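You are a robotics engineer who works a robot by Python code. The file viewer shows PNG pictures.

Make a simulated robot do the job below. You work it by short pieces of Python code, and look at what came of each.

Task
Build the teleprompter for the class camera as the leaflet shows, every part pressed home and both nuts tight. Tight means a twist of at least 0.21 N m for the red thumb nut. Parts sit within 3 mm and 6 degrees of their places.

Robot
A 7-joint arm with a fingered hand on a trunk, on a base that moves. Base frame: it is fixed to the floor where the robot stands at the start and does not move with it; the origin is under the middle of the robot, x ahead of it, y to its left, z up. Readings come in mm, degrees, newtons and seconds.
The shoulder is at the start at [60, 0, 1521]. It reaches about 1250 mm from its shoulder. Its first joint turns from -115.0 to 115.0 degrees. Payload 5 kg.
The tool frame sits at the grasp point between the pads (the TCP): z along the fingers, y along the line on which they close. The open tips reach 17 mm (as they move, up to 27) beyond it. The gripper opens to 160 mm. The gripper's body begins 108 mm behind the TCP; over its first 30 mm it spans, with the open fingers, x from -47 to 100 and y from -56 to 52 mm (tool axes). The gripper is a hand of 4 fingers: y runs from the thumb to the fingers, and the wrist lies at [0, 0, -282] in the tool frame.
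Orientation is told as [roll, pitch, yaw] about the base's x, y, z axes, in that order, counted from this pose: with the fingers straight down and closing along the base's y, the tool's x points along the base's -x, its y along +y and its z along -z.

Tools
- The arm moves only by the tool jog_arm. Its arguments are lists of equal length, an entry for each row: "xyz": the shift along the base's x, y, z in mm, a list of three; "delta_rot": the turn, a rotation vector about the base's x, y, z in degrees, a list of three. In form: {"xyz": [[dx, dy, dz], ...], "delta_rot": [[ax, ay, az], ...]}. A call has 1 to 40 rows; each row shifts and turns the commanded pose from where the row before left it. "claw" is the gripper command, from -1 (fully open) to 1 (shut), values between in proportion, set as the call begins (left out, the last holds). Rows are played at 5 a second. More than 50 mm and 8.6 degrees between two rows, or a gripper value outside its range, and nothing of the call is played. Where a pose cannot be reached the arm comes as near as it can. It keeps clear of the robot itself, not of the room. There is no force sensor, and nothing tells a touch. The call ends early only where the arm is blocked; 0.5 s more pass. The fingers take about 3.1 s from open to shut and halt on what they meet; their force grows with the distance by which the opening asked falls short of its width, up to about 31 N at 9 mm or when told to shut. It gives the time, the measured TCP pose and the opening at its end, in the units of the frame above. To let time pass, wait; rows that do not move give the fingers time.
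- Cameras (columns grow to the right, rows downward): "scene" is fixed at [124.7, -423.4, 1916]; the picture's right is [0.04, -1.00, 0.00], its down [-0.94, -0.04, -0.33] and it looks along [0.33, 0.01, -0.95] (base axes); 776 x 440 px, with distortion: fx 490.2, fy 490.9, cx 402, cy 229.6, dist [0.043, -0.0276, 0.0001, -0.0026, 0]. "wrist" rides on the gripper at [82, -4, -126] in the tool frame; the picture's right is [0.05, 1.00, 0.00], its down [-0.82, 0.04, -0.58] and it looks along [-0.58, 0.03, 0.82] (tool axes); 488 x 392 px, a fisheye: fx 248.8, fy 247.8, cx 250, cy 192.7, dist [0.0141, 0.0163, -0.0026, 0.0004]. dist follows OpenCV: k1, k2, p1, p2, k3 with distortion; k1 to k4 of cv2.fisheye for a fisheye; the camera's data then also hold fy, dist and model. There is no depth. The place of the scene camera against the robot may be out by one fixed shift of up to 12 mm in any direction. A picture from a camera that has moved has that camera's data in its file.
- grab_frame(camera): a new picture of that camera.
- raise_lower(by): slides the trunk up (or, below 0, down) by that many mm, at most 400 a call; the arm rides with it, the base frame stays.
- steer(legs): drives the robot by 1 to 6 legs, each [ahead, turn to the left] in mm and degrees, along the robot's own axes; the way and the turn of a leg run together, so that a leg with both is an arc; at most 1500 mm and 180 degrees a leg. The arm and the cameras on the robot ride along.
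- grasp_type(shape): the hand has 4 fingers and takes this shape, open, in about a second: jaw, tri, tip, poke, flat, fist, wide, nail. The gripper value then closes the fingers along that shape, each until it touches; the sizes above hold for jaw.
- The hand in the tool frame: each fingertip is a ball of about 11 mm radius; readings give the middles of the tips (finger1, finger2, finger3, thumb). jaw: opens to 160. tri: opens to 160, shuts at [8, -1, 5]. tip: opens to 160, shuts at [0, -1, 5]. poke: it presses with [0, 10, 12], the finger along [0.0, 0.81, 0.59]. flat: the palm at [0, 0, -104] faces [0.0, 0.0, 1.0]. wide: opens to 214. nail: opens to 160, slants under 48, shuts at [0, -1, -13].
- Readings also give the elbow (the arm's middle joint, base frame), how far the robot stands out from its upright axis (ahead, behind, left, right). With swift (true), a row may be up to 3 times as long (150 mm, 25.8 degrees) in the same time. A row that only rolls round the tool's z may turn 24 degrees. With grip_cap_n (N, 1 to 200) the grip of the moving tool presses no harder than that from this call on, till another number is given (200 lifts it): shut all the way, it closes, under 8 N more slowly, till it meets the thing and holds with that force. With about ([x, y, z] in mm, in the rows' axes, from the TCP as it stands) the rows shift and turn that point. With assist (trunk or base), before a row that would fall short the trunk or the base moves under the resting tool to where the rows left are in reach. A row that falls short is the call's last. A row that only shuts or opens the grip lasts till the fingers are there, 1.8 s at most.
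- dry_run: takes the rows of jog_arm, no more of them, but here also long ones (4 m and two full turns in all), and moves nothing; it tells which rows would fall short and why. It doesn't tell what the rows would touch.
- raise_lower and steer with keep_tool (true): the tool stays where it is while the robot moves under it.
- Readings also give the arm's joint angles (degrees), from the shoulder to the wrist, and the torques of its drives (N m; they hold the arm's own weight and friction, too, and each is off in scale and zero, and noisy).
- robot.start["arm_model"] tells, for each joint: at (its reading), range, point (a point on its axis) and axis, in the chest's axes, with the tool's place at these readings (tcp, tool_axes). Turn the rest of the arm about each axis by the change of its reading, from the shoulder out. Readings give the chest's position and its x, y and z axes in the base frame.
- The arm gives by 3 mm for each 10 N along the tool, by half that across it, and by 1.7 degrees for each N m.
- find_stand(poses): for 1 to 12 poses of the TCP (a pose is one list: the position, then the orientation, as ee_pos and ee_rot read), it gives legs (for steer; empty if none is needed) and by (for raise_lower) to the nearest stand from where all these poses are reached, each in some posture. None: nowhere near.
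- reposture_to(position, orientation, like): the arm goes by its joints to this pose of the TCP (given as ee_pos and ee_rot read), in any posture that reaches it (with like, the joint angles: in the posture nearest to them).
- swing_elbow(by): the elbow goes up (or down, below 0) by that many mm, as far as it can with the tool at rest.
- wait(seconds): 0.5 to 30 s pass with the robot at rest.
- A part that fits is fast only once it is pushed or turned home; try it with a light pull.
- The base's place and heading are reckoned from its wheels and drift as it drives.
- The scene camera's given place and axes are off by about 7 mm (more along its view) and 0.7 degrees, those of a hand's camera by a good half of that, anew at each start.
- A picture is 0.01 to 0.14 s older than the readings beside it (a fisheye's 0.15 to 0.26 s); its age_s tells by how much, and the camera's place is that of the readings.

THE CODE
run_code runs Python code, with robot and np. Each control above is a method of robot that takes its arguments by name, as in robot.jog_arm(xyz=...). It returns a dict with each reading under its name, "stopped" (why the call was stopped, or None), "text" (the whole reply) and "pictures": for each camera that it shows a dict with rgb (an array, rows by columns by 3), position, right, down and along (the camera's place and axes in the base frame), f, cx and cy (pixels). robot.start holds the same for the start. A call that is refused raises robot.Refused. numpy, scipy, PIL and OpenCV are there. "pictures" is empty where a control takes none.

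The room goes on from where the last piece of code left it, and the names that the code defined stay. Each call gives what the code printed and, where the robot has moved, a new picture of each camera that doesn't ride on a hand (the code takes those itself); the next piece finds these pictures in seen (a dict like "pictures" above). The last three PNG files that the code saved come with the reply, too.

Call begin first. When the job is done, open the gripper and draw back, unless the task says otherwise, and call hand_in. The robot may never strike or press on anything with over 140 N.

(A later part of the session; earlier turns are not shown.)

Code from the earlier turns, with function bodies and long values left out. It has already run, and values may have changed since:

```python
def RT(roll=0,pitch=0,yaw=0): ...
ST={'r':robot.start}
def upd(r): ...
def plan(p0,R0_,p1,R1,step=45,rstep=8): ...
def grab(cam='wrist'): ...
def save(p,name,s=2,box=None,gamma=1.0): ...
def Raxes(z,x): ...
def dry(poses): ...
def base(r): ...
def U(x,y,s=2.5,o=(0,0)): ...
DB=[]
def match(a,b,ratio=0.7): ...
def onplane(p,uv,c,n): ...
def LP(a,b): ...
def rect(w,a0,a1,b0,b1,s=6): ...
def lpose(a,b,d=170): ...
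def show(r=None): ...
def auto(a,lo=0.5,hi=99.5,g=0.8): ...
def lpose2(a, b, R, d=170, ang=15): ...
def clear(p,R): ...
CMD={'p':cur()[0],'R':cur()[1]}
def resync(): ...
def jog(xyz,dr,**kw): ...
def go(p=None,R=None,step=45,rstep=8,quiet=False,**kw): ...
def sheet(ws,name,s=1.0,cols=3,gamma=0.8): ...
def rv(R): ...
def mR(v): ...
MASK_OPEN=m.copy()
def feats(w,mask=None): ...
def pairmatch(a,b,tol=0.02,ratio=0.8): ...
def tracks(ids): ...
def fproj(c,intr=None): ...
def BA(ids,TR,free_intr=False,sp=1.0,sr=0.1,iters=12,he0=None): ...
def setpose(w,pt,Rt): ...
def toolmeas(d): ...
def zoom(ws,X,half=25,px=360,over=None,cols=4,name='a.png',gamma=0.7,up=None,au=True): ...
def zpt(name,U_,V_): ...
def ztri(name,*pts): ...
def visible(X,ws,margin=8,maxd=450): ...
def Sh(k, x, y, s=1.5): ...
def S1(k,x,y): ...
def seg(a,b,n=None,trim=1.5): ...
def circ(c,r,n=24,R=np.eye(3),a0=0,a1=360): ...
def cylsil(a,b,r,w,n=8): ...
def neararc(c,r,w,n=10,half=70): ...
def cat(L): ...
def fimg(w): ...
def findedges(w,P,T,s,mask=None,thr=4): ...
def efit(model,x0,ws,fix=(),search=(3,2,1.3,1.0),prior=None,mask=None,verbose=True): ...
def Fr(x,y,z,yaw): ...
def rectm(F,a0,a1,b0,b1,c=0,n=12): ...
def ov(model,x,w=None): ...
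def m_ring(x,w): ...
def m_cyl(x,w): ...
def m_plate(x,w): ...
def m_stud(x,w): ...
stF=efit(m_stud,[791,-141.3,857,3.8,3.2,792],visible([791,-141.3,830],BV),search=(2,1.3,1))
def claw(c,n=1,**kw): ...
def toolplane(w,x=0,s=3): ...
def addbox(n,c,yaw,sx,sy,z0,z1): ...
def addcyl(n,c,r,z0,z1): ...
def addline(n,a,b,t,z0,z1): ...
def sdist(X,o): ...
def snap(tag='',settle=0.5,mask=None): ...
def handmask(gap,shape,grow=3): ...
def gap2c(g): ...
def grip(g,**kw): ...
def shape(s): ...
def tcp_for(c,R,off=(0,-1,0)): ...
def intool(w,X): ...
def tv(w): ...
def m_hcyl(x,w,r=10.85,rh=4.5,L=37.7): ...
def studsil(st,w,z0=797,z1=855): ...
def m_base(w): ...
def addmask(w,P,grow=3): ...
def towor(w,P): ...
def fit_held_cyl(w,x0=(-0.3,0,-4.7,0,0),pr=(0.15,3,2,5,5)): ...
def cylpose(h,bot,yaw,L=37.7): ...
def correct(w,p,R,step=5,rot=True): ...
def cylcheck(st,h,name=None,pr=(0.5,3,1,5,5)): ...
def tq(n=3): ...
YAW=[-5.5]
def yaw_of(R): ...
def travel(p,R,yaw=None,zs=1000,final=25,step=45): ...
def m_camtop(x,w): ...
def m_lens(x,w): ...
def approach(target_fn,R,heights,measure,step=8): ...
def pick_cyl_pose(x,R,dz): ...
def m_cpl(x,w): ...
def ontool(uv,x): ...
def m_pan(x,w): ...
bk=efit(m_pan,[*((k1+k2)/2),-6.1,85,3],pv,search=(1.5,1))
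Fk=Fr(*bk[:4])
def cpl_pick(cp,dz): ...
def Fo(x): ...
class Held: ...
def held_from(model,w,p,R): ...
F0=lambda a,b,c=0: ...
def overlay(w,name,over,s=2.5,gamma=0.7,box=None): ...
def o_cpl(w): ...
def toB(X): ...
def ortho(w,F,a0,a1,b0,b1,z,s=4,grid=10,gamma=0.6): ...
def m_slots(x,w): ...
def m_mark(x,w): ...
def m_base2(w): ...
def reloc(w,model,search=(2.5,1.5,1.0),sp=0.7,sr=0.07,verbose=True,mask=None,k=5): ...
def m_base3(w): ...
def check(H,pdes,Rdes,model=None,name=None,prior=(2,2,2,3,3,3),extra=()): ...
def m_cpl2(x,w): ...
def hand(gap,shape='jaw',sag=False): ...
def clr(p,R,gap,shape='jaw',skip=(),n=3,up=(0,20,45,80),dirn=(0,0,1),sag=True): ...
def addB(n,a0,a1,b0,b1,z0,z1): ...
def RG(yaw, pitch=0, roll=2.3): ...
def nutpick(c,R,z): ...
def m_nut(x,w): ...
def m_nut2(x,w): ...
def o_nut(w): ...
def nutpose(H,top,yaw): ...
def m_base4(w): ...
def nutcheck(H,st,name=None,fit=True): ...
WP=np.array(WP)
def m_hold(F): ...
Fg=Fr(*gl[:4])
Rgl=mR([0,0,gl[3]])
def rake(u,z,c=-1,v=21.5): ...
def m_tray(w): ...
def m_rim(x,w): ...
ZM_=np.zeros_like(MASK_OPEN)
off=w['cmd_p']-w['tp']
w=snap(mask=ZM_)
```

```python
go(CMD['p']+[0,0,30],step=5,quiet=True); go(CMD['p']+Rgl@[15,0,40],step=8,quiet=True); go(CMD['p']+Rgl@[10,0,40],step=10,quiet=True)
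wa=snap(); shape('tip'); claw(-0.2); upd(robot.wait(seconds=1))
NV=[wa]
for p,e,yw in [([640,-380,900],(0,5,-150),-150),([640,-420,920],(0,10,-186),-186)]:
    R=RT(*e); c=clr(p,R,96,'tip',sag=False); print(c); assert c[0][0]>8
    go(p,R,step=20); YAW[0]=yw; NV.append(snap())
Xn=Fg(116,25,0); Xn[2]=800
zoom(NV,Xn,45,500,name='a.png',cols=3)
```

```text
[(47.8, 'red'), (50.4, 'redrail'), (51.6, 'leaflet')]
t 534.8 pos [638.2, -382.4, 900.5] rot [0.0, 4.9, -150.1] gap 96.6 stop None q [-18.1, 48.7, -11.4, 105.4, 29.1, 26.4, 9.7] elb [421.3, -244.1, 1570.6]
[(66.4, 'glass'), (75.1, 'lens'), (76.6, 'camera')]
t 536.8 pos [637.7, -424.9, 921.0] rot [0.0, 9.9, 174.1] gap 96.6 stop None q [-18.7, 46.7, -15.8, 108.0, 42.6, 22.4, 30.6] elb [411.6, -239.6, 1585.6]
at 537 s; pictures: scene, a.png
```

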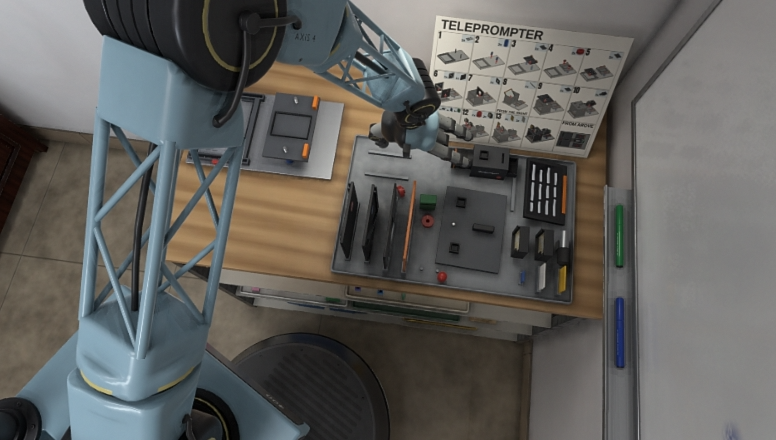

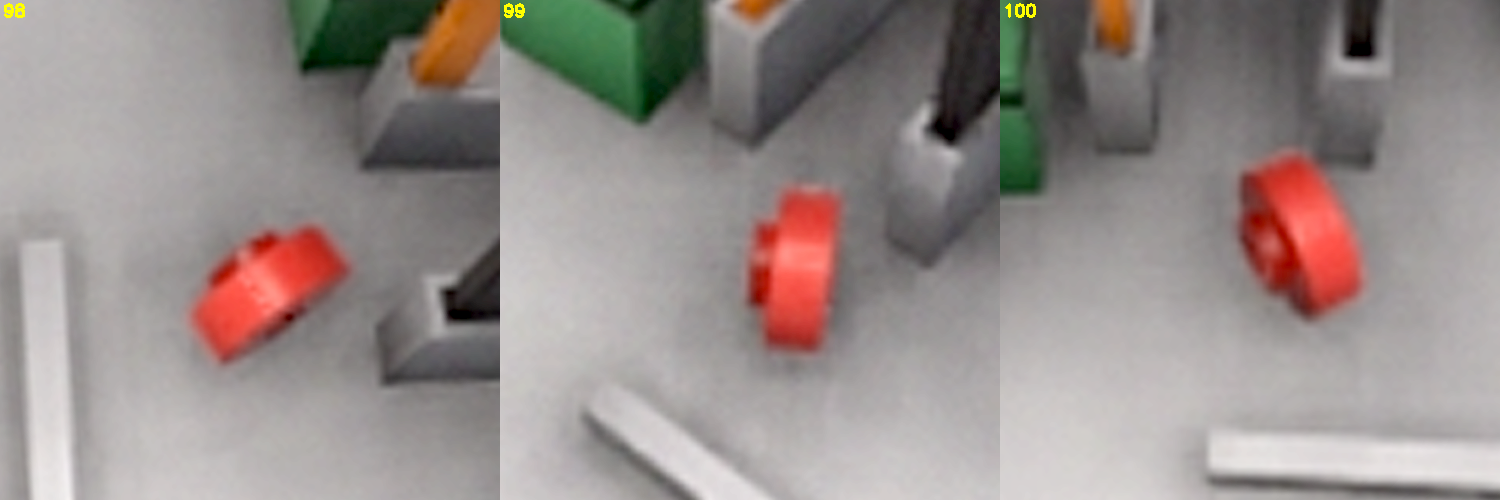

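```python
def m_edge(x,w):
    ax=np.array([np.cos(np.radians(x[3])),np.sin(np.radians(x[3])),0]); R=np.stack([np.cross([0,0,1],ax),[0,0,1],ax],1); c=np.array(x[:3])
    return [circ(c+ax*s*x[4],14.6,14,R,20,160) for s in(1,-1)]+cylsil(c-ax*4,c+ax*4,14.6,w,5)
c0=ztri('a.png',(272,297),(803,268),(1303,235))
ne=efit(m_edge,[*c0[:2],800,-62,5],NV,search=(3,2,1.2))
zoom(NV,ne[:3],35,400,name='a.png',cols=3,over=ov(m_edge,ne,NV[1]))
ax=np.array([np.cos(np.radians(ne[3])),np.sin(np.radians(ne[3])),0])
addline('ghold',Fg(91.6,0),Fg(-91.6,0),11,785,823); addline('khold',Fg(88.6,42.8),Fg(-89,42.8),11,785,818)
addline('back',Fk(bk[4],0),Fk(-bk[4],0),6,785,911)
addline('cbar1',(669,-315),(658,-420),7,785,795); addline('cbar2',(619,-310),(608,-415),7,785,795)
Rk=RG(ne[3]-0,0,2)
for back in (19,20):
  for fw in (0,4,8):
    T=ne[:3]-ax*back+np.cross([0,0,1],ax)*fw; T[2]=812; p=T-Rk@[0,-92.5,4]
    print(back,fw,T,clr(p,Rk,160,'jaw',n=3),clr(p+ax*28,Rk,160,'jaw',n=3))
```

```text
[ 576.6  -404.78  800.32] res 0.3
[ 576.58 -405.1   798.95  -66.5     4.99] mad 0.25 n 113 sd [0.21 0.09 0.38 0.57 0.08]
19 0 [ 569.   -387.67  812.  ] [(2.9, 'khold'), (8.5, 'back'), (9.4, 'rim0')] [(10.4, 'rim0'), (15.0, 'table'), (17.7, 'cbar2')]
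19 4 [ 572.67 -386.08  812.  ] [(6.7, 'khold'), (9.4, 'rim3'), (9.5, 'rim0')] [(11.8, 'rim0'), (14.9, 'cbar2'), (15.0, 'table')]
19 8 [ 576.34 -384.48  812.  ] [(9.6, 'rim3'), (9.9, 'rim0'), (10.6, 'khold')] [(12.3, 'cbar2'), (13.5, 'rim0'), (15.0, 'table')]
20 0 [ 568.61 -386.76  812.  ] [(2.6, 'khold'), (8.2, 'back'), (9.4, 'rim3')] [(10.3, 'rim0'), (15.0, 'table'), (18.0, 'khold')]
20 4 [ 572.27 -385.16  812.  ] [(6.5, 'khold'), (9.4, 'rim3'), (9.7, 'rim0')] [(11.5, 'rim0'), (15.0, 'table'), (15.3, 'cbar2')]
20 8 [ 575.94 -383.57  812.  ] [(9.6, 'rim3'), (10.1, 'rim0'), (10.4, 'khold')] [(12.7, 'cbar2'), (13.2, 'rim0'), (15.0, 'table')]
at 537 s; pictures: a.png
```

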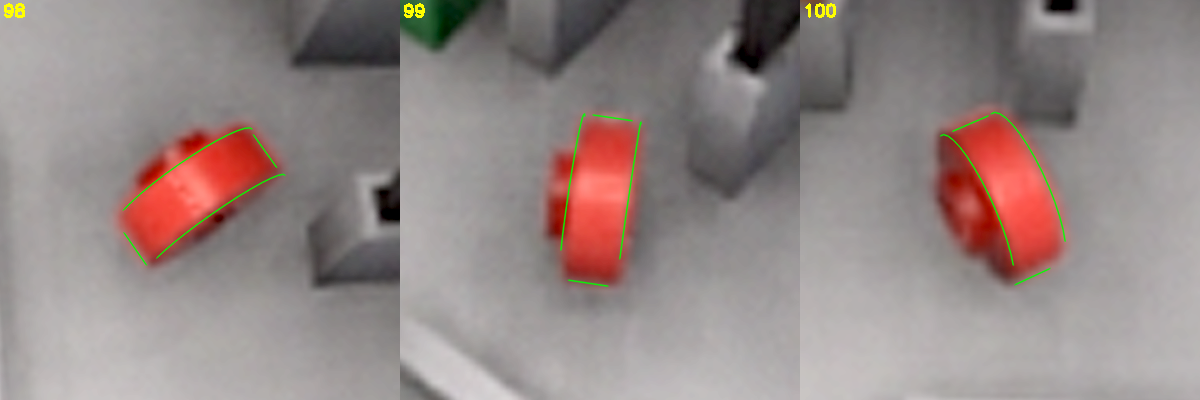

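```python
shape('jaw'); claw(-1); upd(robot.wait(seconds=1))
T=ne[:3]-ax*20.5+np.cross([0,0,1],ax)*1.5; T[2]=813; p=T-Rk@[0,-92.5,4]
travel(p+[0,0,45],Rk,yaw=-66.5,zs=960,final=12); w=snap(); print(w['tp']-w['cmd_p'])
correct(w,p,Rk,step=5); w=snap(); print(w['tp']-p)
go(CMD['p']+ax*16,step=1.5,quiet=True); w=snap(); save(w,'a.png',2,gamma=0.7)
```

```text
t 546.0 pos [655.4, -353.6, 865.4] rot [1.8, -0.2, -66.8] gap 160.0 stop None q [-11.8, 51.9, 2.1, 103.0, -1.1, 23.6, -44.2] elb [424.6, -283.1, 1546.8]
[-0.29 -5.36  0.25]
[-1.29  1.19  0.3 ]
at 552 s; pictures: scene, a.png
```

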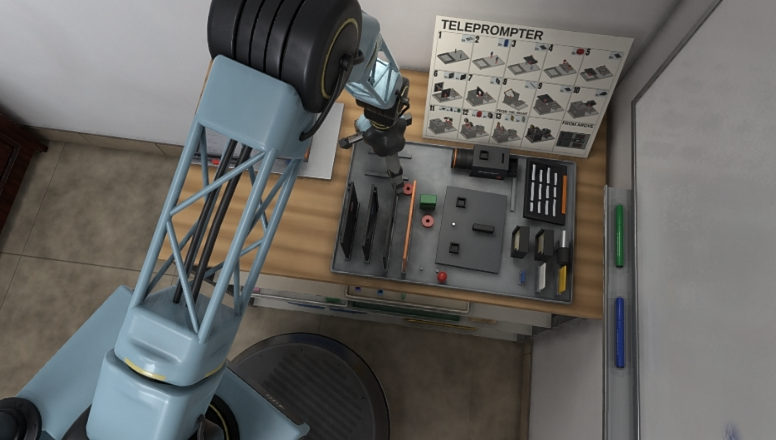

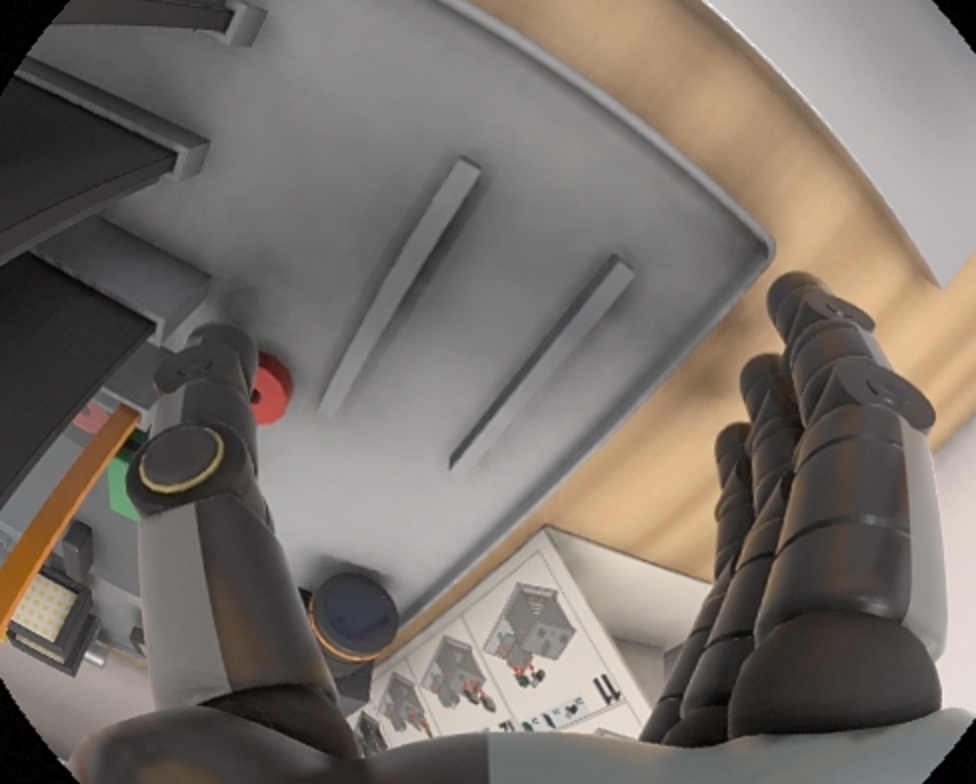

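```python
go(CMD['p']+[0,0,50],step=10,quiet=True)
for d in DB[56::2]: print(d['id'],d['tp'].round(0),(d['tp']-d['cmd_p']).round(1),rv(d['tR']@d['cmd_R'].T).round(1),d['chest'])
```

```text
56 [ 689. -266.  846.] [-1.1 -1.1  0.8] [-0.1  0.1  0.1] [ -11.9  -81.6 1271.7]
58 [ 724. -333.  870.] [-1.  -3.  -0.2] [-0.   0.1  0.4] [ -12.1  -82.5 1273.7]
60 [ 638. -389.  855.] [-1.2 -1.4  0.4] [ 0.2 -0.3 -0.1] [ -12.3  -82.3 1272.3]
62 [ 639. -385.  806.] [-1.4 -2.2  1.3] [ 0.3 -0.3 -0.1] [ -12.6  -82.2 1272.3]
64 [ 640. -386.  812.] [-0.4 -3.   0.4] [ 0.2 -0.   0.1] [ -12.3  -82.4 1272.3]
66 [ 731. -135.  874.] [-1.3 -1.4  0.4] [-0.2 -0.2 -0. ] [ -12.2  -82.1 1272.7]
68 [ 730. -135.  870.] [-2.6 -0.6 -0.2] [-0.3 -0.2 -0.1] [ -12.4  -81.5 1273.9]
70 [ 730. -135.  846.] [-1.7 -0.3  0.9] [-0.2 -0.3 -0.1] [ -12.4  -81.6 1273.9]
72 [ 729. -136.  892.] [-2.8 -0.7  0.6] [-0.3 -0.3 -0.1] [ -11.7  -82.1 1272. ]
74 [ 446. -461.  876.] [-2.4 -0.5  1.6] [-0.3  0.   0.1] [ -12.2  -82.5 1273.8]
76 [ 450. -460.  806.] [-0.2 -0.4  4.3] [-0.1 -0.4  0.3] [ -12.6  -81.2 1270.5]
78 [ 449. -469.  866.] [-0.7 -1.2  0. ] [-0.3  0.2  0.1] [ -12.2  -81.7 1270.4]
80 [ 787. -146.  903.] [-3.  -0.9 -0.4] [-0.1  0.3 -0. ] [ -12.5  -82.4 1271. ]
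82 [ 790. -145.  881.] [-2.2 -1.7  0.2] [-0.2  0.2  0.1] [ -12.5  -82.4 1271. ]
84 [ 599. -414.  985.] [-1.1 -2.5  0.4] [0.1 0.1 0.2] [ -11.2  -82.6 1272.8]
86 [ 636. -382. 1002.] [-4.  -1.8  1.8] [ 0.1 -0.1 -0.2] [ -12.6  -82.3 1273.5]
88 [ 623. -426.  947.] [ 0.2 -3.6  1.3] [ 0.1  0.2 -0.3] [ -11.6  -82.7 1272.6]
90 [ 619. -422.  876.] [-1.7 -2.8  0.9] [ 0.2 -0.   0. ] [ -11.6  -82.6 1272.6]
92 [ 617. -422.  832.] [-1.7 -3.  -0.4] [ 0.3  0.  -0.1] [ -11.6  -82.6 1272.6]
94 [ 611. -420.  813.] [-1.2 -1.8  0.6] [ 0.3 -0.  -0.1] [ -11.6  -82.6 1272.6]
96 [ 611. -420.  819.] [-0.6 -1.7  0.6] [ 0.3  0.  -0. ] [ -11.6  -82.6 1272.6]
98 [ 635. -424.  928.] [-1.8 -2.8 -0.2] [ 0.2  0.  -0. ] [ -11.5  -82.7 1273.1]
100 [ 637. -424.  921.] [-2.9 -3.7  0.7] [0.  0.1 0.2] [ -11.7  -82.6 1273.1]
102 [ 653. -348.  821.] [-1.6 -4.2  0.6] [ 0.1 -0.  -0.1] [ -11.5  -82.6 1273. ]
at 554 s; pictures: scene
```

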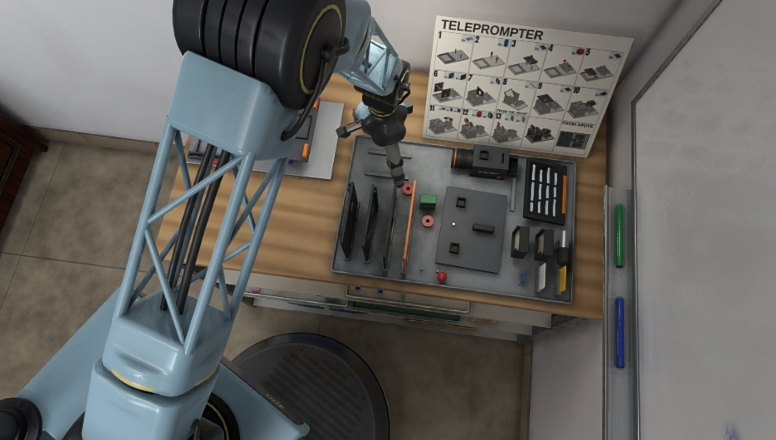

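```python
CMD['p']=CMD['p']+[-1.5,-3.2,0.5]
shape('tip'); grip(38); upd(robot.wait(seconds=1.5))
Rg=RG(-6,0); p=np.array([635,-462,803.]); print(clr(p,Rg,38,'tip',sag=False))
travel(p+[0,0,12],Rg,yaw=-6,zs=900,final=10); w=snap(); x=efit(m_nut,[583,-424,799,14.6,4.1],[w],fix=(2,),search=(8,4,2,1)); nut1=x.copy()
for z in(808,806,804,802,800,798):
    go([p[0],p[1],z],step=1,quiet=True); w=snap(); print(z,w['tp'][2].round(1),w['tq'][[1,3]],w['tips'][[1,3]].ravel())
go([p[0],p[1],815],step=3,quiet=True)
overlay(w,'a.png',ov(m_nut,x))
```

```text
gap 36.0 tips [[29.6, 122.5, -12.0], [-0.6, 26.6, 6.5], [-30.3, 121.0, -11.1], [0.3, -31.5, 3.5]]
[(-9.0, 'glass'), (-6.6, 'lens'), (0.7, 'table')]
t 564.3 pos [636.9, -463.4, 816.8] rot [2.2, 0.0, -6.1] gap 37.4 stop None q [7.3, 60.5, 15.8, 94.1, -24.4, 29.6, -96.5] elb [380.9, -413.2, 1480.4]
[ 585.88 -422.52  799.     14.55    4.44] mad 0.16 n 42 sd [0.07 0.06 0.06 0.06]
808 808.8 [-44.97 -10.2 ] [ -0.1  30.3   6.    0.2 -32.2   3.6]
806 807.2 [-46.02 -12.84] [ -0.1  30.3   6.    0.2 -32.2   3.6]
804 805.1 [-46.29  -9.06] [ -0.1  30.3   6.    0.4 -31.1   4.1]
802 804.5 [-44.35 -10.07] [ -0.1  30.3   6.    0.4 -31.1   4.1]
800 804.5 [-39.54  -8.71] [ -0.1  30.3   6.    0.4 -31.1   4.1]
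798 804.3 [-39.17  -9.39] [ -0.1  30.3   6.    0.4 -31.1   4.1]
at 574 s; pictures: scene, a.png
```

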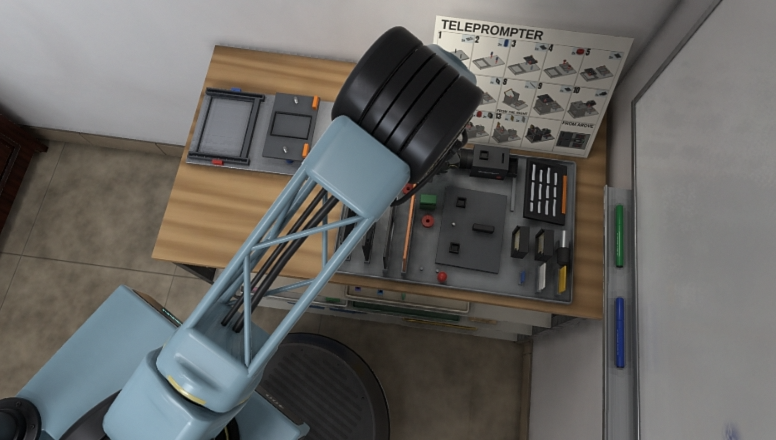

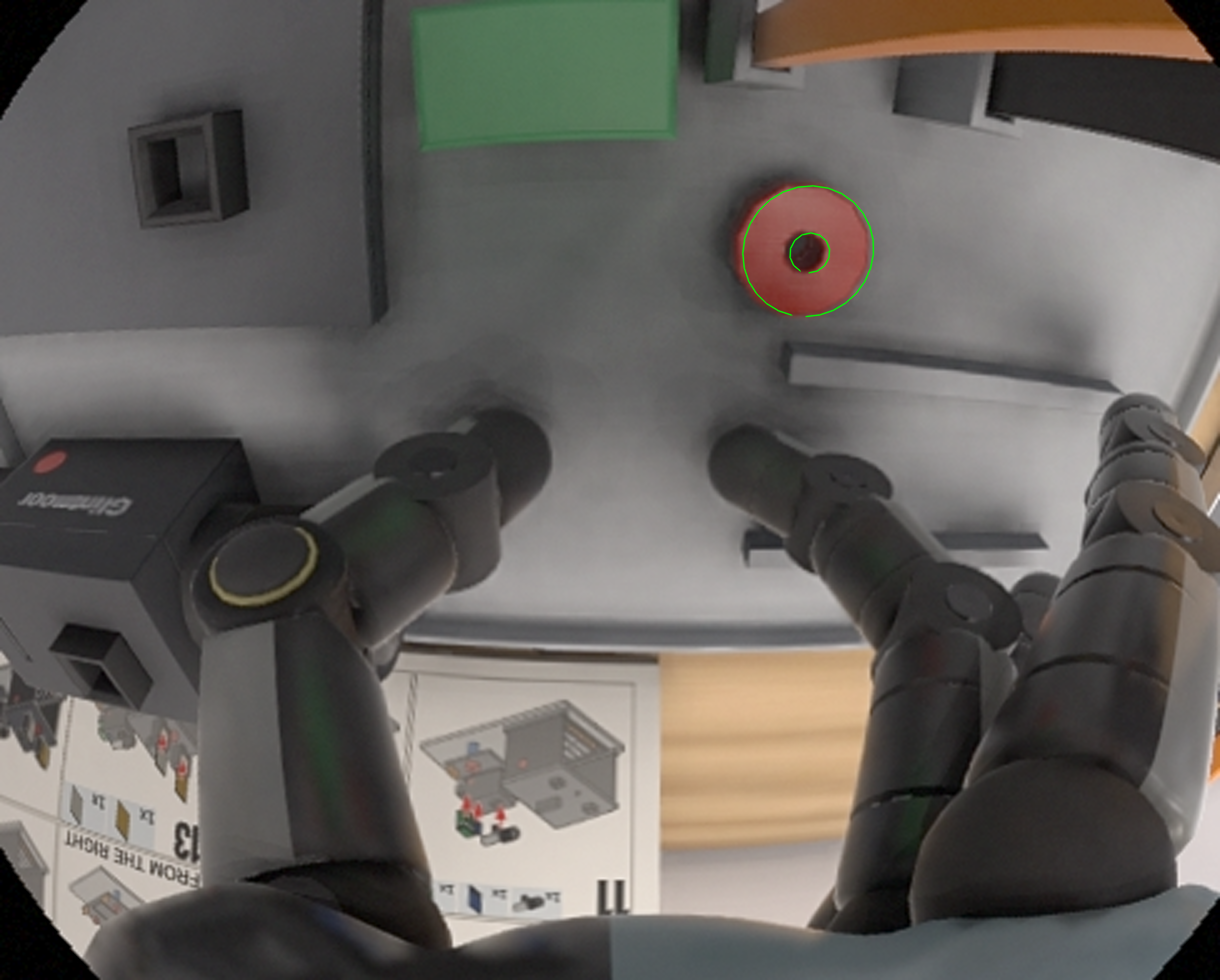

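```python
def search(c,z,gap,yaws,pits,rolls=(2.3,),shapes=('tip',),skip=(),sag=False,n=8,off=(0,0.3,5)):
    res=[]
    for shp in shapes:
        for yaw in yaws:
            for pit in pits:
                for roll in rolls:
                    R=RG(yaw,pit,roll); p=np.array([c[0],c[1],z])-R@np.array(off)
                    cc=clr(p,R,gap,shp,skip=skip,n=3,up=(0,15,40,80),sag=sag); res.append((cc[0][0],shp,yaw,pit,roll,cc))
    res.sort(key=lambda r:-r[0]); print(*res[:n],sep='\n')
search(nut1,799.5,37,range(60,-300,-10),(-20,-12,0,12,20),skip=('table',))
go(CMD['p']+[12,0,20],step=6,quiet=True); go(CMD['p']+[0,0,90],step=15,quiet=True)
```

```text
(4.1, 'tip', -190, -20, 2.3, [(4.1, 'cbar2'), (4.2, 'lid'), (8.1, 'lens')])
(4.1, 'tip', -190, -12, 2.3, [(4.1, 'cbar2'), (7.8, 'lid'), (10.1, 'sockA')])
(0.6, 'tip', -180, -12, 2.3, [(0.6, 'lens'), (9.5, 'cbar2'), (10.1, 'sockA')])
(-0.9, 'tip', -200, -20, 2.3, [(-0.9, 'cbar2'), (1.8, 'lid'), (3.5, 'sockA')])
(-1.0, 'tip', -200, -12, 2.3, [(-1.0, 'cbar2'), (4.1, 'sockA'), (4.2, 'battery')])
(-2.3, 'tip', 0, 20, 2.3, [(-2.3, 'glass'), (6.5, 'cbar2'), (9.2, 'red')])
(-3.0, 'tip', -150, -12, 2.3, [(-3.0, 'lens'), (1.7, 'khold'), (7.3, 'back')])
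(-3.4, 'tip', -30, 20, 2.3, [(-3.4, 'cbar2'), (-2.2, 'battery'), (-2.2, 'glass')])
at 577 s; pictures: scene
```

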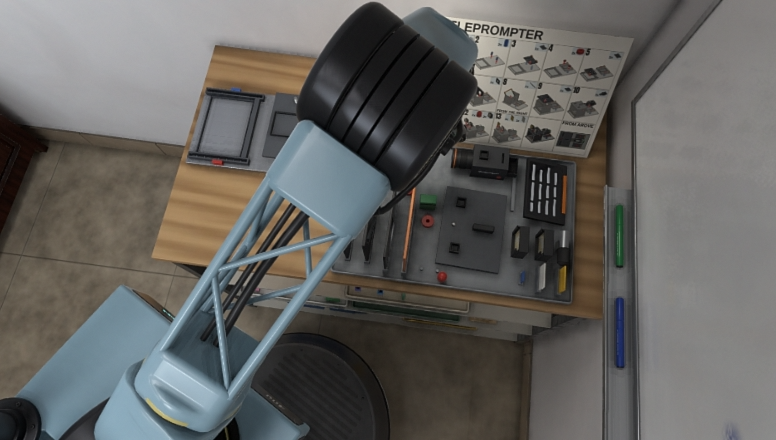

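```python
Rg=RG(-186,-11)
print(clr(nutpick(nut1,Rg,799.5),Rg,37,'tip',skip=('table',),n=5,sag=False))
grip(37)
travel(nutpick(nut1,Rg,850),Rg,yaw=-186,zs=950,final=15); w=snap(); x=efit(m_nut,nut1,[w],fix=(2,)); print(w['tp']-w['cmd_p'])
correct(w,nutpick(x,Rg,820),Rg,step=8); w=snap(); x=efit(m_nut,x,[w],fix=(2,)); print(w['tp']-nutpick(x,Rg,820))
correct(w,nutpick(x,Rg,797.5),Rg,step=4); w=snap(); x=efit(m_nut,x,[w],fix=(2,)); print(w['tp']-nutpick(x,Rg,797.5),w['tp']-w['cmd_p'],[towor(w,t)[2].round(1) for t in w['tips']],intool(w,x[:3]))
zoom([w],x[:3],40,600,name='a.png',over=ov(m_nut,x))
```

```text
[(6.3, 'cbar2'), (9.7, 'sockA'), (10.0, 'lens'), (12.3, 'lid'), (13.0, 'battery')]
gap 37.1 tips [[30.5, 124.8, -16.2], [0.3, 29.0, 5.9], [-29.8, 124.0, -13.9], [0.2, -30.9, 3.9]]
t 585.3 pos [587.4, -423.5, 854.3] rot [2.1, -10.8, 173.9] gap 36.3 stop None q [-28.6, 58.9, -27.4, 98.9, 29.1, 39.3, 47.5] elb [478.2, -183.1, 1498.2]
[ 584.67 -423.51  799.     14.7     4.06] mad 0.14 n 42 sd [0.09 0.08 0.07 0.1 ]
[-0.11 -0.07  0.14]
[ 585.62 -424.06  799.     14.45    3.96] mad 0.21 n 41 sd [0.1  0.1  0.08 0.16]
[-0.43  0.78 -0.74]
[ 584.66 -423.98  799.     14.64    4.14] mad 0.21 n 40 sd [0.1  0.09 0.09 0.09]
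[1.   0.09 4.11] [0.45 0.33 3.51] [np.float64(820.7), np.float64(801.6), np.float64(829.7), np.float64(801.6)] [-0.5   0.44  7.75]
at 589 s; pictures: scene, a.png
```

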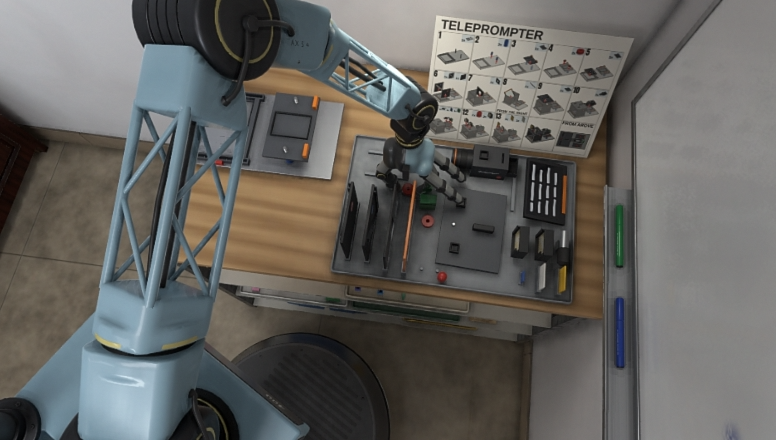

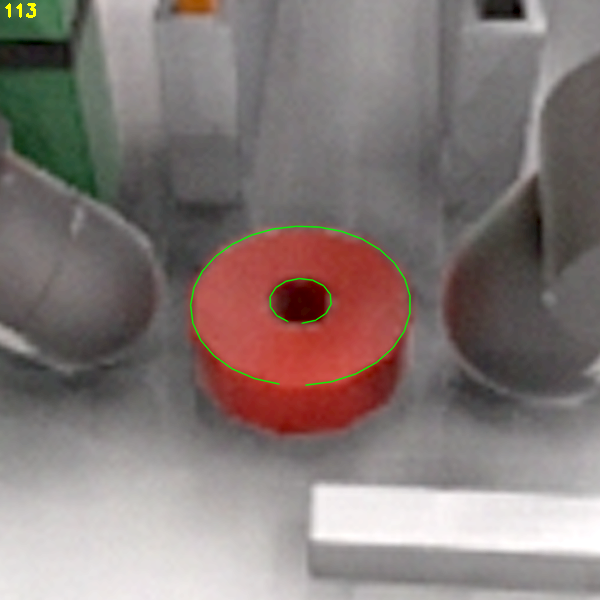

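```python
go(CMD['p']+[-0.8,0,0],step=1,quiet=True)
r=claw(gap2c(23),3); r=upd(robot.wait(seconds=0.7)); print(r['finger_gap'],r['fingertips'])
w0=snap(settle=0); w0['mask']=handmask(25,'tip',0); x0=efit(m_nut,x,[w0],fix=(2,)); print(intool(w0,x0[:3]))
go(CMD['p']+[0,0,8],step=2,quiet=True); go(CMD['p']+[0,0,18],step=5,quiet=True); w=snap(); print(w['gap'],w['tips'])
NT=10.
H=Held(o_nut,intool(w0,x0[:3]),w0['tR'].T); w['mask']=handmask(25,'tip',0)
H.fit(w,prior=(0.7,0.7,0.7,4,4,0.01)); print(H.p,rv(H.world(w)[1]))
zoom([w],H.world(w)[0],30,600,name='a.png',over=H.over(w))
```

```text
25.9 [[29.3, 96.1, 3.8], [-0.4, 20.1, 6.0], [-30.4, 94.1, 4.2], [-0.4, -25.5, 4.6]]
[ 584.91 -421.7   799.     14.28    3.86] mad 0.22 n 33 sd [0.12 0.14 0.13 0.13]
[ 0.83 -1.8   6.16]
25.2 [[ 29.4 108.3  -2.4]
 [ -0.2  19.9   5.7]
 [-30.4 108.2  -3.1]
 [  0.1 -27.3   4.2]]
[ 0.73  0.93 -0.13 -0.1   2.34  0.  ] mad 0.18 n 50 sd [0.31 0.12 0.53 1.1  0.63 0.01]
[ 1.56 -0.87  6.03] [-0.51 -2.22 -0.02]
at 595 s; pictures: scene, a.png
```

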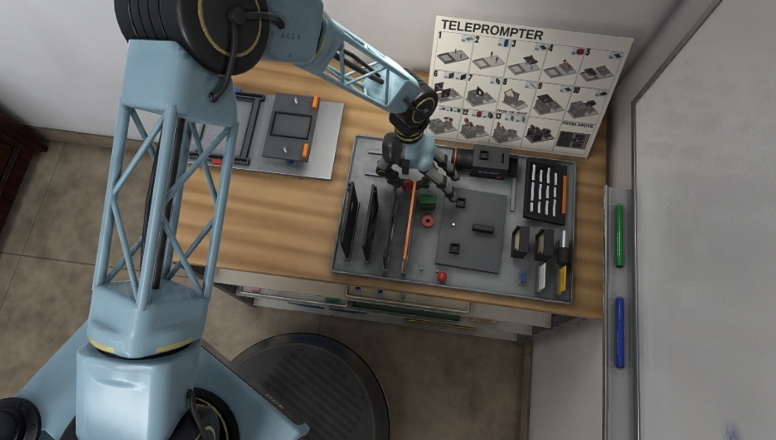

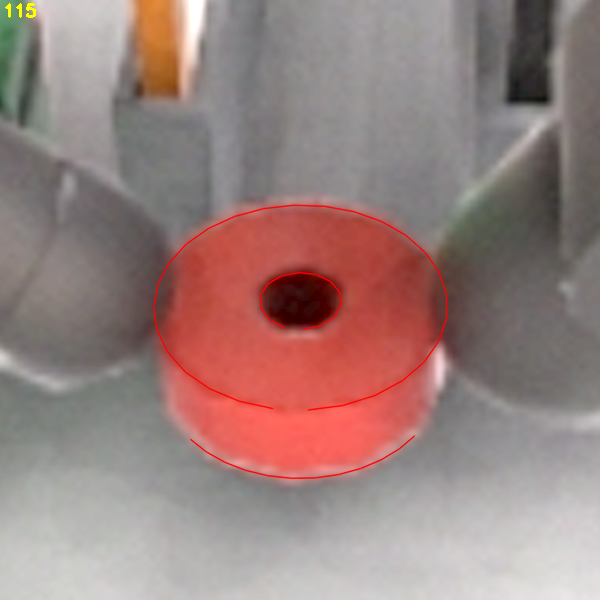

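```python
def safe(p,R,gap,shp,skip=(),m=3,sag=True,n=6):
    p0,R0_=CMD['p'],CMD['R']; d=rv(R@R0_.T); worst=(99,'')
    for t in np.linspace(0,1,n+1)[1:]:
        c=clr(p0+(np.array(p)-p0)*t,mR(d*t)@R0_,gap,shp,skip=skip,n=1,up=(0,),sag=sag)[0]; worst=min(worst,c)
    if worst[0]<m: raise RuntimeError('too close %s'%(worst,))
    return worst
def sgo(p,R=None,skip=(),m=3,sag=True,**kw):
    R=CMD['R'] if R is None else R; r=ST['r']
    print('clear',safe(p,R,r['finger_gap'],r['shape'],skip,m,sag,n=10),end=' '); return go(p,R,**kw)
def held_ok(tol=1.5):
    g=ST['r']['finger_gap']; print('gap',g); assert g>24, 'lost'
sgo([600,-425,875],step=8,quiet=True); sgo([630,-330,875],step=15,quiet=True); sgo([630,-240,880],step=15,quiet=True); held_ok()
sgo([560,-130,890],step=15,quiet=True); sgo([480,-110,850],step=15,quiet=True); held_ok()
for yw in(-100,-20,60):
    sgo([480,-110,850],RG(yw,-11),rstep=6,quiet=True)
YAW[0]=60; held_ok()
w=snap(); w['mask']=handmask(25,'tip',0); H.fit(w,prior=(0.7,0.7,0.7,4,4,0.01)); print(H.p,rv(H.world(w)[1]))
zoom([w],H.world(w)[0],30,600,name='a.png',over=H.over(w))
```

```text
clear (13.6, 'lens') clear (22.2, 'lens') clear (28.5, 'tabN') gap 24.7
Traceback (most recent call last):
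  File "code103", line 14, in <module>
    sgo([560,-130,890],step=15,quiet=True); sgo([480,-110,850],step=15,quiet=True); held_ok()
    ~~~^^^^^^^^^^^^^^^^^^^^^^^^^^^^^^^^^^^
  File "code103", line 10, in sgo
    print('clear',safe(p,R,r['finger_gap'],r['shape'],skip,m,sag,n=10),end=' '); return go(p,R,**kw)
                  ~~~~^^^^^^^^^^^^^^^^^^^^^^^^^^^^^^^^^^^^^^^^^^^^^^^^
  File "code103", line 6, in safe
    if worst[0]<m: raise RuntimeError('too close %s'%(worst,))
                   ^^^^^^^^^^^^^^^^^^^^^^^^^^^^^^^^^^^^^^^^^^^
RuntimeError: too close (-7.4, 'redrail')
at 601 s; pictures: scene
```

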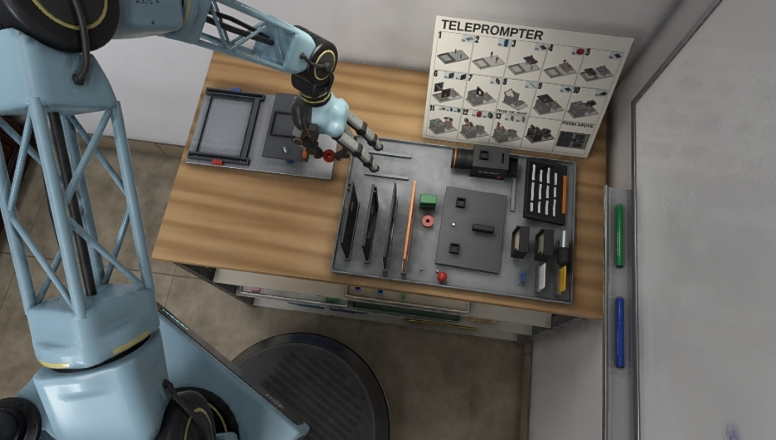

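```python
sgo([670,-200,895],step=12,quiet=True); sgo([723,-135,898],step=12,quiet=True); held_ok()
for yw in(-100,-20,60):
    sgo([723,-135,898],RG(yw,-11),rstep=6,quiet=True)
YAW[0]=60; held_ok()
w=snap(); w['mask']=handmask(25,'tip',0); H.fit(w,prior=(0.7,0.7,0.7,4,4,0.01)); print(H.p,rv(H.world(w)[1]))
NH=14.0
def nutcheck(H,st,name=None,fit=True):
    w=snap(); mk=w['mask'].copy(); w['mask']=handmask(w['gap'],w['shape'],0); assert w['gap']>24,'lost'
    if fit: H.fit(w,prior=(0.4,0.6,0.4,2,2,0.01),search=(2,1.2,1))
    w['mask']=mk; addmask(w,H.pts(w),3); reloc(w,m_base4)
    pp,RR=H.world(w); ax=RR@[0,0,1]; b=pp-ax*NH
    print('nut bottom - stud top',b-st[:3],'tilt',np.degrees(ax[:2]),'top z %.1f'%pp[2],'H.p',H.p,'gap',w['gap'])
    if name: zoom([w],st[:3],40,600,name=name,over=H.over(w)+[l[0] for l in m_base4(w)]+[circ(st[:3],3.8)[0]])
    return w
sgo(*nutpose(H,[*stF[:2],858.3+NH+14],60),step=10); w=nutcheck(H,stF)
correct(w,*nutpose(H,[*stF[:2],858.3+NH+3],60)); w=nutcheck(H,stF,'a.png')
```

```text
clear (17.1, 'tabN') clear (22.4, 'tabN') gap 24.7
clear (24.5, 'tabF') clear (34.1, 'pocket') clear (34.0, 'stN') gap 23.9
Traceback (most recent call last):
  File "code104", line 5, in <module>
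    YAW[0]=60; held_ok()
               ~~~~~~~^^
  File "code103", line 12, in held_ok
    g=ST['r']['finger_gap']; print('gap',g); assert g>24, 'lost'
                                                    ^^^^
AssertionError: lost
at 614 s; pictures: scene
```

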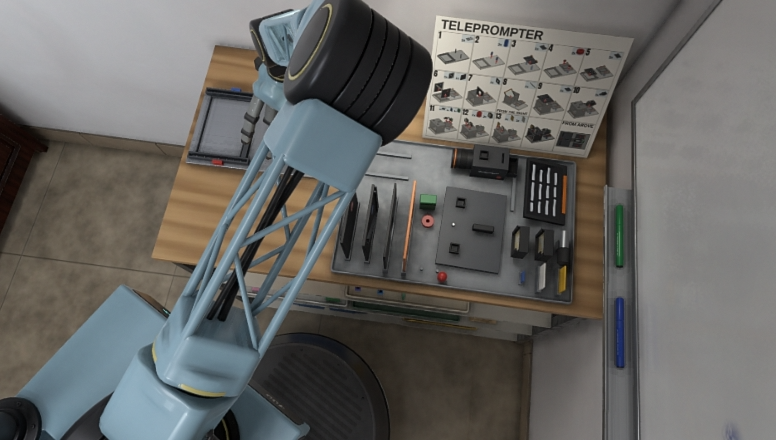

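```python
w=snap(); print(w['gap'],w['tips']); zoom([w],H.world(w)[0],40,600,name='a.png',over=H.over(w))
```

```text
24.5 [[ 29.6 108.9  -2.5]
 [ -0.4  20.9   5.8]
 [-29.9 110.5  -2.6]
 [  0.5 -25.7   4.3]]
at 615 s; pictures: scene, a.png
```

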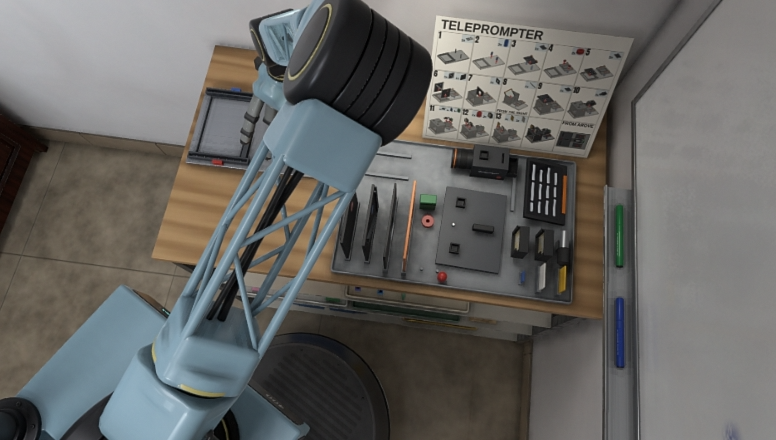

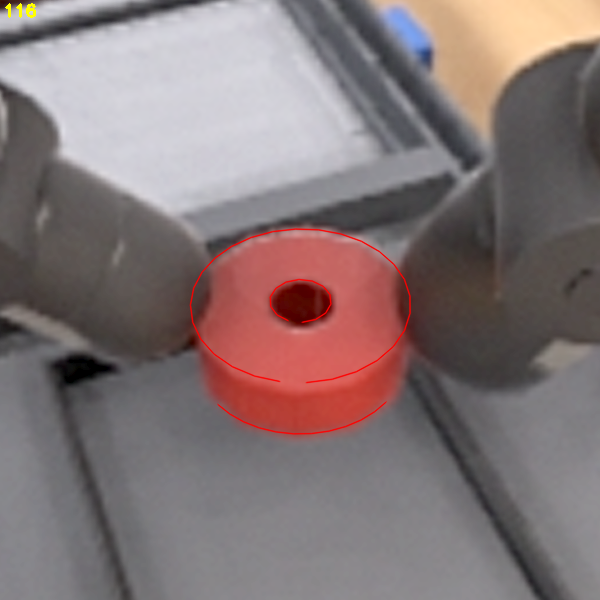

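```python
YAW[0]=60
w['mask']=handmask(25,'tip',0); H.fit(w,prior=(0.7,0.7,0.7,4,4,0.01)); print(H.p,rv(H.world(w)[1]))
NH=14.0
def nutcheck(H,st,name=None,fit=True):
    w=snap(); mk=w['mask'].copy(); w['mask']=handmask(w['gap'],w['shape'],0); assert w['gap']>23,'lost'
    if fit: H.fit(w,prior=(0.4,0.6,0.4,2,2,0.01),search=(2,1.2,1))
    w['mask']=mk; addmask(w,H.pts(w),3); reloc(w,m_base4)
    pp,RR=H.world(w); ax=RR@[0,0,1]; b=pp-ax*NH
    print('nut bottom - stud top',b-st[:3],'tilt',np.degrees(ax[:2]),'top z %.1f'%pp[2],'H.p',H.p,'gap',w['gap'])
    if name: zoom([w],st[:3],40,600,name=name,over=H.over(w)+[l[0] for l in m_base4(w)]+[circ(st[:3],3.8)[0]])
    return w
sgo(*nutpose(H,[*stF[:2],858.3+NH+14],60),step=10); w=nutcheck(H,stF)
correct(w,*nutpose(H,[*stF[:2],858.3+NH+3],60)); w=nutcheck(H,stF,'a.png')
```

```text
[-0.45 -0.25  1.55  1.72 -4.86 -0.  ] mad 0.17 n 51 sd [0.45 0.08 0.78 1.21 0.66 0.01]
[ 1.11 -1.12  7.58] [   3.29   -0.07 -114.86]
clear (20.4, 'stF') t 616.5 pos [791.0, -140.8, 894.2] rot [3.3, -8.4, 59.7] gap 24.7 stop None q [-2.1, 66.3, 44.1, 86.8, -45.7, 45.2, -125.3] elb [448.4, -344.1, 1444.6]
[ 0.03  0.11 -0.06  0.41 -0.19 -0.  ] mad 0.18 n 48 sd [0.2  0.1  0.33 1.18 0.62 0.01]
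reloc [ 0.72  1.21 -0.2  -0.   -0.    0.  ] mad 0.14 n 127 true-cmd [ 1.66  2.87 -0.13] [-0.01  0.2  -0.15]
nut bottom - stud top [ 1.58  2.88 13.72] tilt [-0.25  0.05] top z 886.2 H.p [ 1.15 -1.01  7.51] gap 24.7
[ 0.15  0.01 -0.22 -0.25  0.68  0.  ] mad 0.18 n 51 sd [0.25 0.11 0.44 1.   0.57 0.01]
reloc [ 0.65  0.08 -0.17 -0.   -0.01  0.02] mad 0.13 n 118 true-cmd [ 1.35 -0.26  1.3 ] [-0.06 -0.12 -0.4 ]
nut bottom - stud top [-0.42 -3.43  4.43] tilt [0.23 0.51] top z 876.9 H.p [ 1.3  -1.    7.29] gap 24.7
at 618 s; pictures: scene, a.png
```

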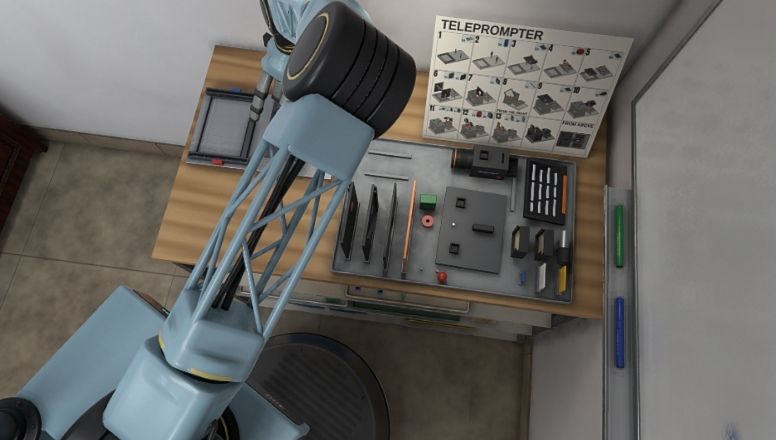

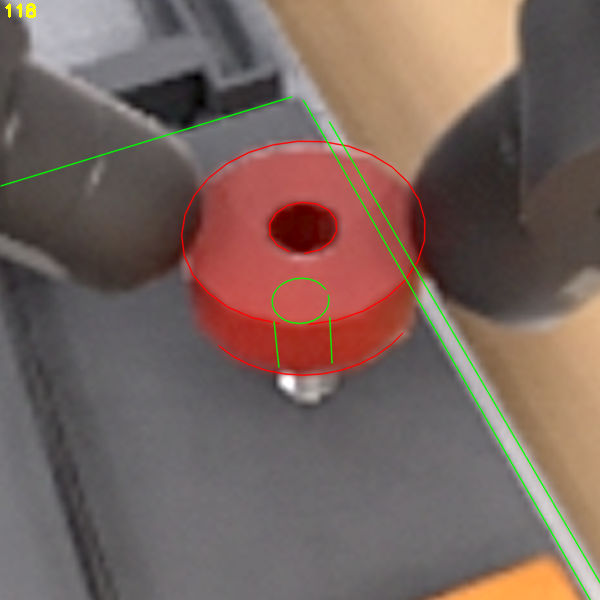

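```python
def nuterr(H,w,st):
    pp,RR=H.world(w); return pp-(RR@[0,0,1])*NH-st[:3]
for i in range(5):
    e=nuterr(H,w,stF)
    if np.abs(e[:2]).max()<0.5: break
    go(CMD['p']+np.r_[-0.7*e[:2],-(e[2]-2.5)*0.7],step=0.7,quiet=True); w=nutcheck(H,stF,'a.png')
```

```text
[-0.02 -0.16 -0.06 -0.37  0.13  0.  ] mad 0.14 n 49 sd [0.19 0.09 0.32 1.02 0.54 0.01]
reloc [ 0.04 -0.31 -0.49 -0.   -0.01  0.01] mad 0.13 n 108 true-cmd [0.82 0.22 0.57] [-0.01 -0.13 -0.37]
nut bottom - stud top [-0.59 -0.59  2.39] tilt [0.6  0.39] top z 874.9 H.p [ 1.28 -1.16  7.23] gap 24.7
[ 0.05  0.11 -0.04  0.05  0.04 -0.  ] mad 0.13 n 50 sd [0.19 0.1  0.32 0.91 0.52 0.01]
reloc [ 0.01 -0.02 -0.25  0.   -0.    0.01] mad 0.13 n 105 true-cmd [1.64 1.   0.09] [-0.05 -0.1  -0.33]
nut bottom - stud top [0.52 0.58 2.03] tilt [0.6  0.48] top z 874.5 H.p [ 1.33 -1.05  7.19] gap 24.7
[ 0.05  0.   -0.12  0.62 -0.59 -0.  ] mad 0.16 n 50 sd [0.2  0.1  0.35 0.93 0.58 0.01]
reloc [ 0.31 -0.37  0.11 -0.   -0.    0.01] mad 0.12 n 108 true-cmd [2.15 0.53 0.56] [-0.04 -0.12 -0.34]
nut bottom - stud top [ 0.85 -0.3   2.94] tilt [-0.24  0.27] top z 875.5 H.p [ 1.38 -1.05  7.07] gap 24.7
[ 0.05  0.08  0.01 -0.46  0.69  0.  ] mad 0.14 n 49 sd [0.19 0.09 0.32 0.86 0.47 0.01]
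reloc [ 0.85 -0.23  0.04 -0.   -0.01  0.01] mad 0.12 n 109 true-cmd [1.64 0.46 1.32] [ 0.02 -0.09 -0.3 ]
nut bottom - stud top [-0.55 -0.23  3.38] tilt [0.53 0.58] top z 875.9 H.p [ 1.43 -0.97  7.08] gap 24.4
[-0.03  0.04  0.07  0.39 -0.   -0.  ] mad 0.14 n 50 sd [0.19 0.09 0.33 0.91 0.5  0.01]
reloc [ 0.3   0.28  0.73  0.   -0.    0.01] mad 0.13 n 110 true-cmd [1.49 1.39 0.6 ] [-0.02 -0.09 -0.35]
nut bottom - stud top [-0.25  0.85  1.99] tilt [0.2  0.82] top z 874.5 H.p [ 1.4  -0.93  7.15] gap 24.3
at 624 s; pictures: scene, a.png
```

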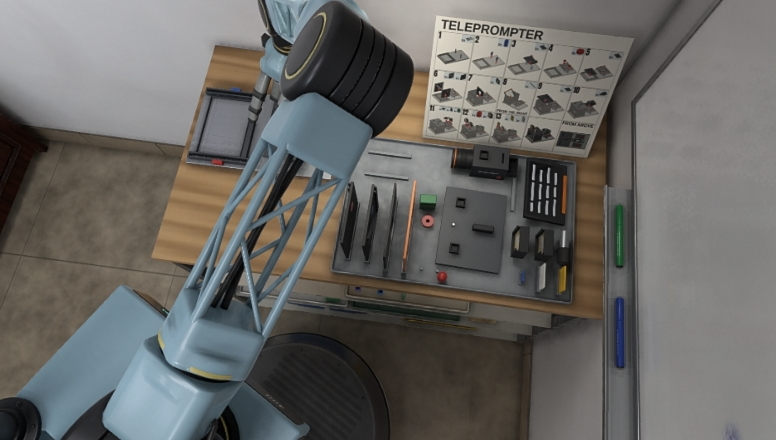

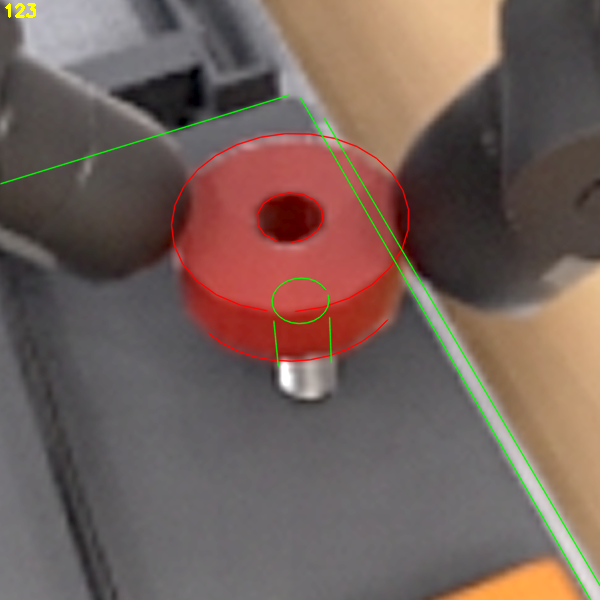

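```python
go(CMD['p']+[0.1,-0.4,-2],step=0.7,quiet=True); w=nutcheck(H,stF); print(w['tq'])
go(CMD['p']+[0,0,-2],step=0.7,quiet=True); w=nutcheck(H,stF); print(w['tq'])
go(CMD['p']+[0,0,-2],step=0.7,quiet=True); w=nutcheck(H,stF,'a.png'); print(w['tq'])
```

```text
[ 0.01  0.04  0.04  0.22 -0.23 -0.  ] mad 0.14 n 50 sd [0.19 0.09 0.32 0.98 0.5  0.01]
reloc [ 0.86 -0.49 -0.02 -0.   -0.    0.01] mad 0.13 n 112 true-cmd [1.79 0.82 0.99] [ 0.05 -0.1  -0.33]
nut bottom - stud top [ 0.2  -0.05  0.33] tilt [-0.11  0.66] top z 872.8 H.p [ 1.41 -0.89  7.19] gap 24.5
[  0.43 -46.84  10.67  -9.57   0.49   0.02  -0.06]
[ 0.15 -0.28  0.1  -0.53  3.77  0.  ] mad 0.08 n 17 sd [0.24 0.23 0.4  1.57 1.4  0.01]
reloc [ 0.79  0.36 -0.16 -0.   -0.01  0.01] mad 0.13 n 108 true-cmd [1.14 1.01 0.96] [-0.01 -0.1  -0.28]
nut bottom - stud top [-0.84 -0.86 -1.8 ] tilt [2.19 3.71] top z 870.7 H.p [ 1.56 -1.18  7.29] gap 23.1
[ -0.78 -44.75  10.19 -11.08   0.54   0.09  -0.09]
Traceback (most recent call last):
  File "code108", line 4, in <module>
    go(CMD['p']+[0,0,-2],step=0.7,quiet=True); w=nutcheck(H,stF,'a.png'); print(w['tq'])
                                                 ~~~~~~~~^^^^^^^^^^^^^^^
  File "code106", line 6, in nutcheck
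    w=snap(); mk=w['mask'].copy(); w['mask']=handmask(w['gap'],w['shape'],0); assert w['gap']>23,'lost'
                                                                                     ^^^^^^^^^^^
AssertionError: lost
at 628 s; pictures: scene
```

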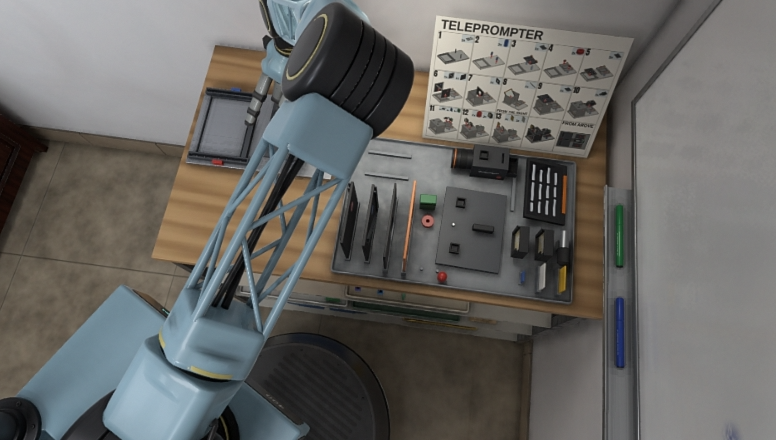

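```python
w=snap(); print(w['gap'],w['tips'])
zoom(DB[-4:],stF[:3],45,450,name='a.png',cols=4); save(w,'b.png',2,gamma=0.7)
```

```text
22.6 [[ 30.1 124.6 -14.8]
 [  0.1  20.4   5.4]
 [-29.9 125.4 -15. ]
 [  0.1 -23.6   4.2]]
at 629 s; pictures: scene, a.png, b.png
```

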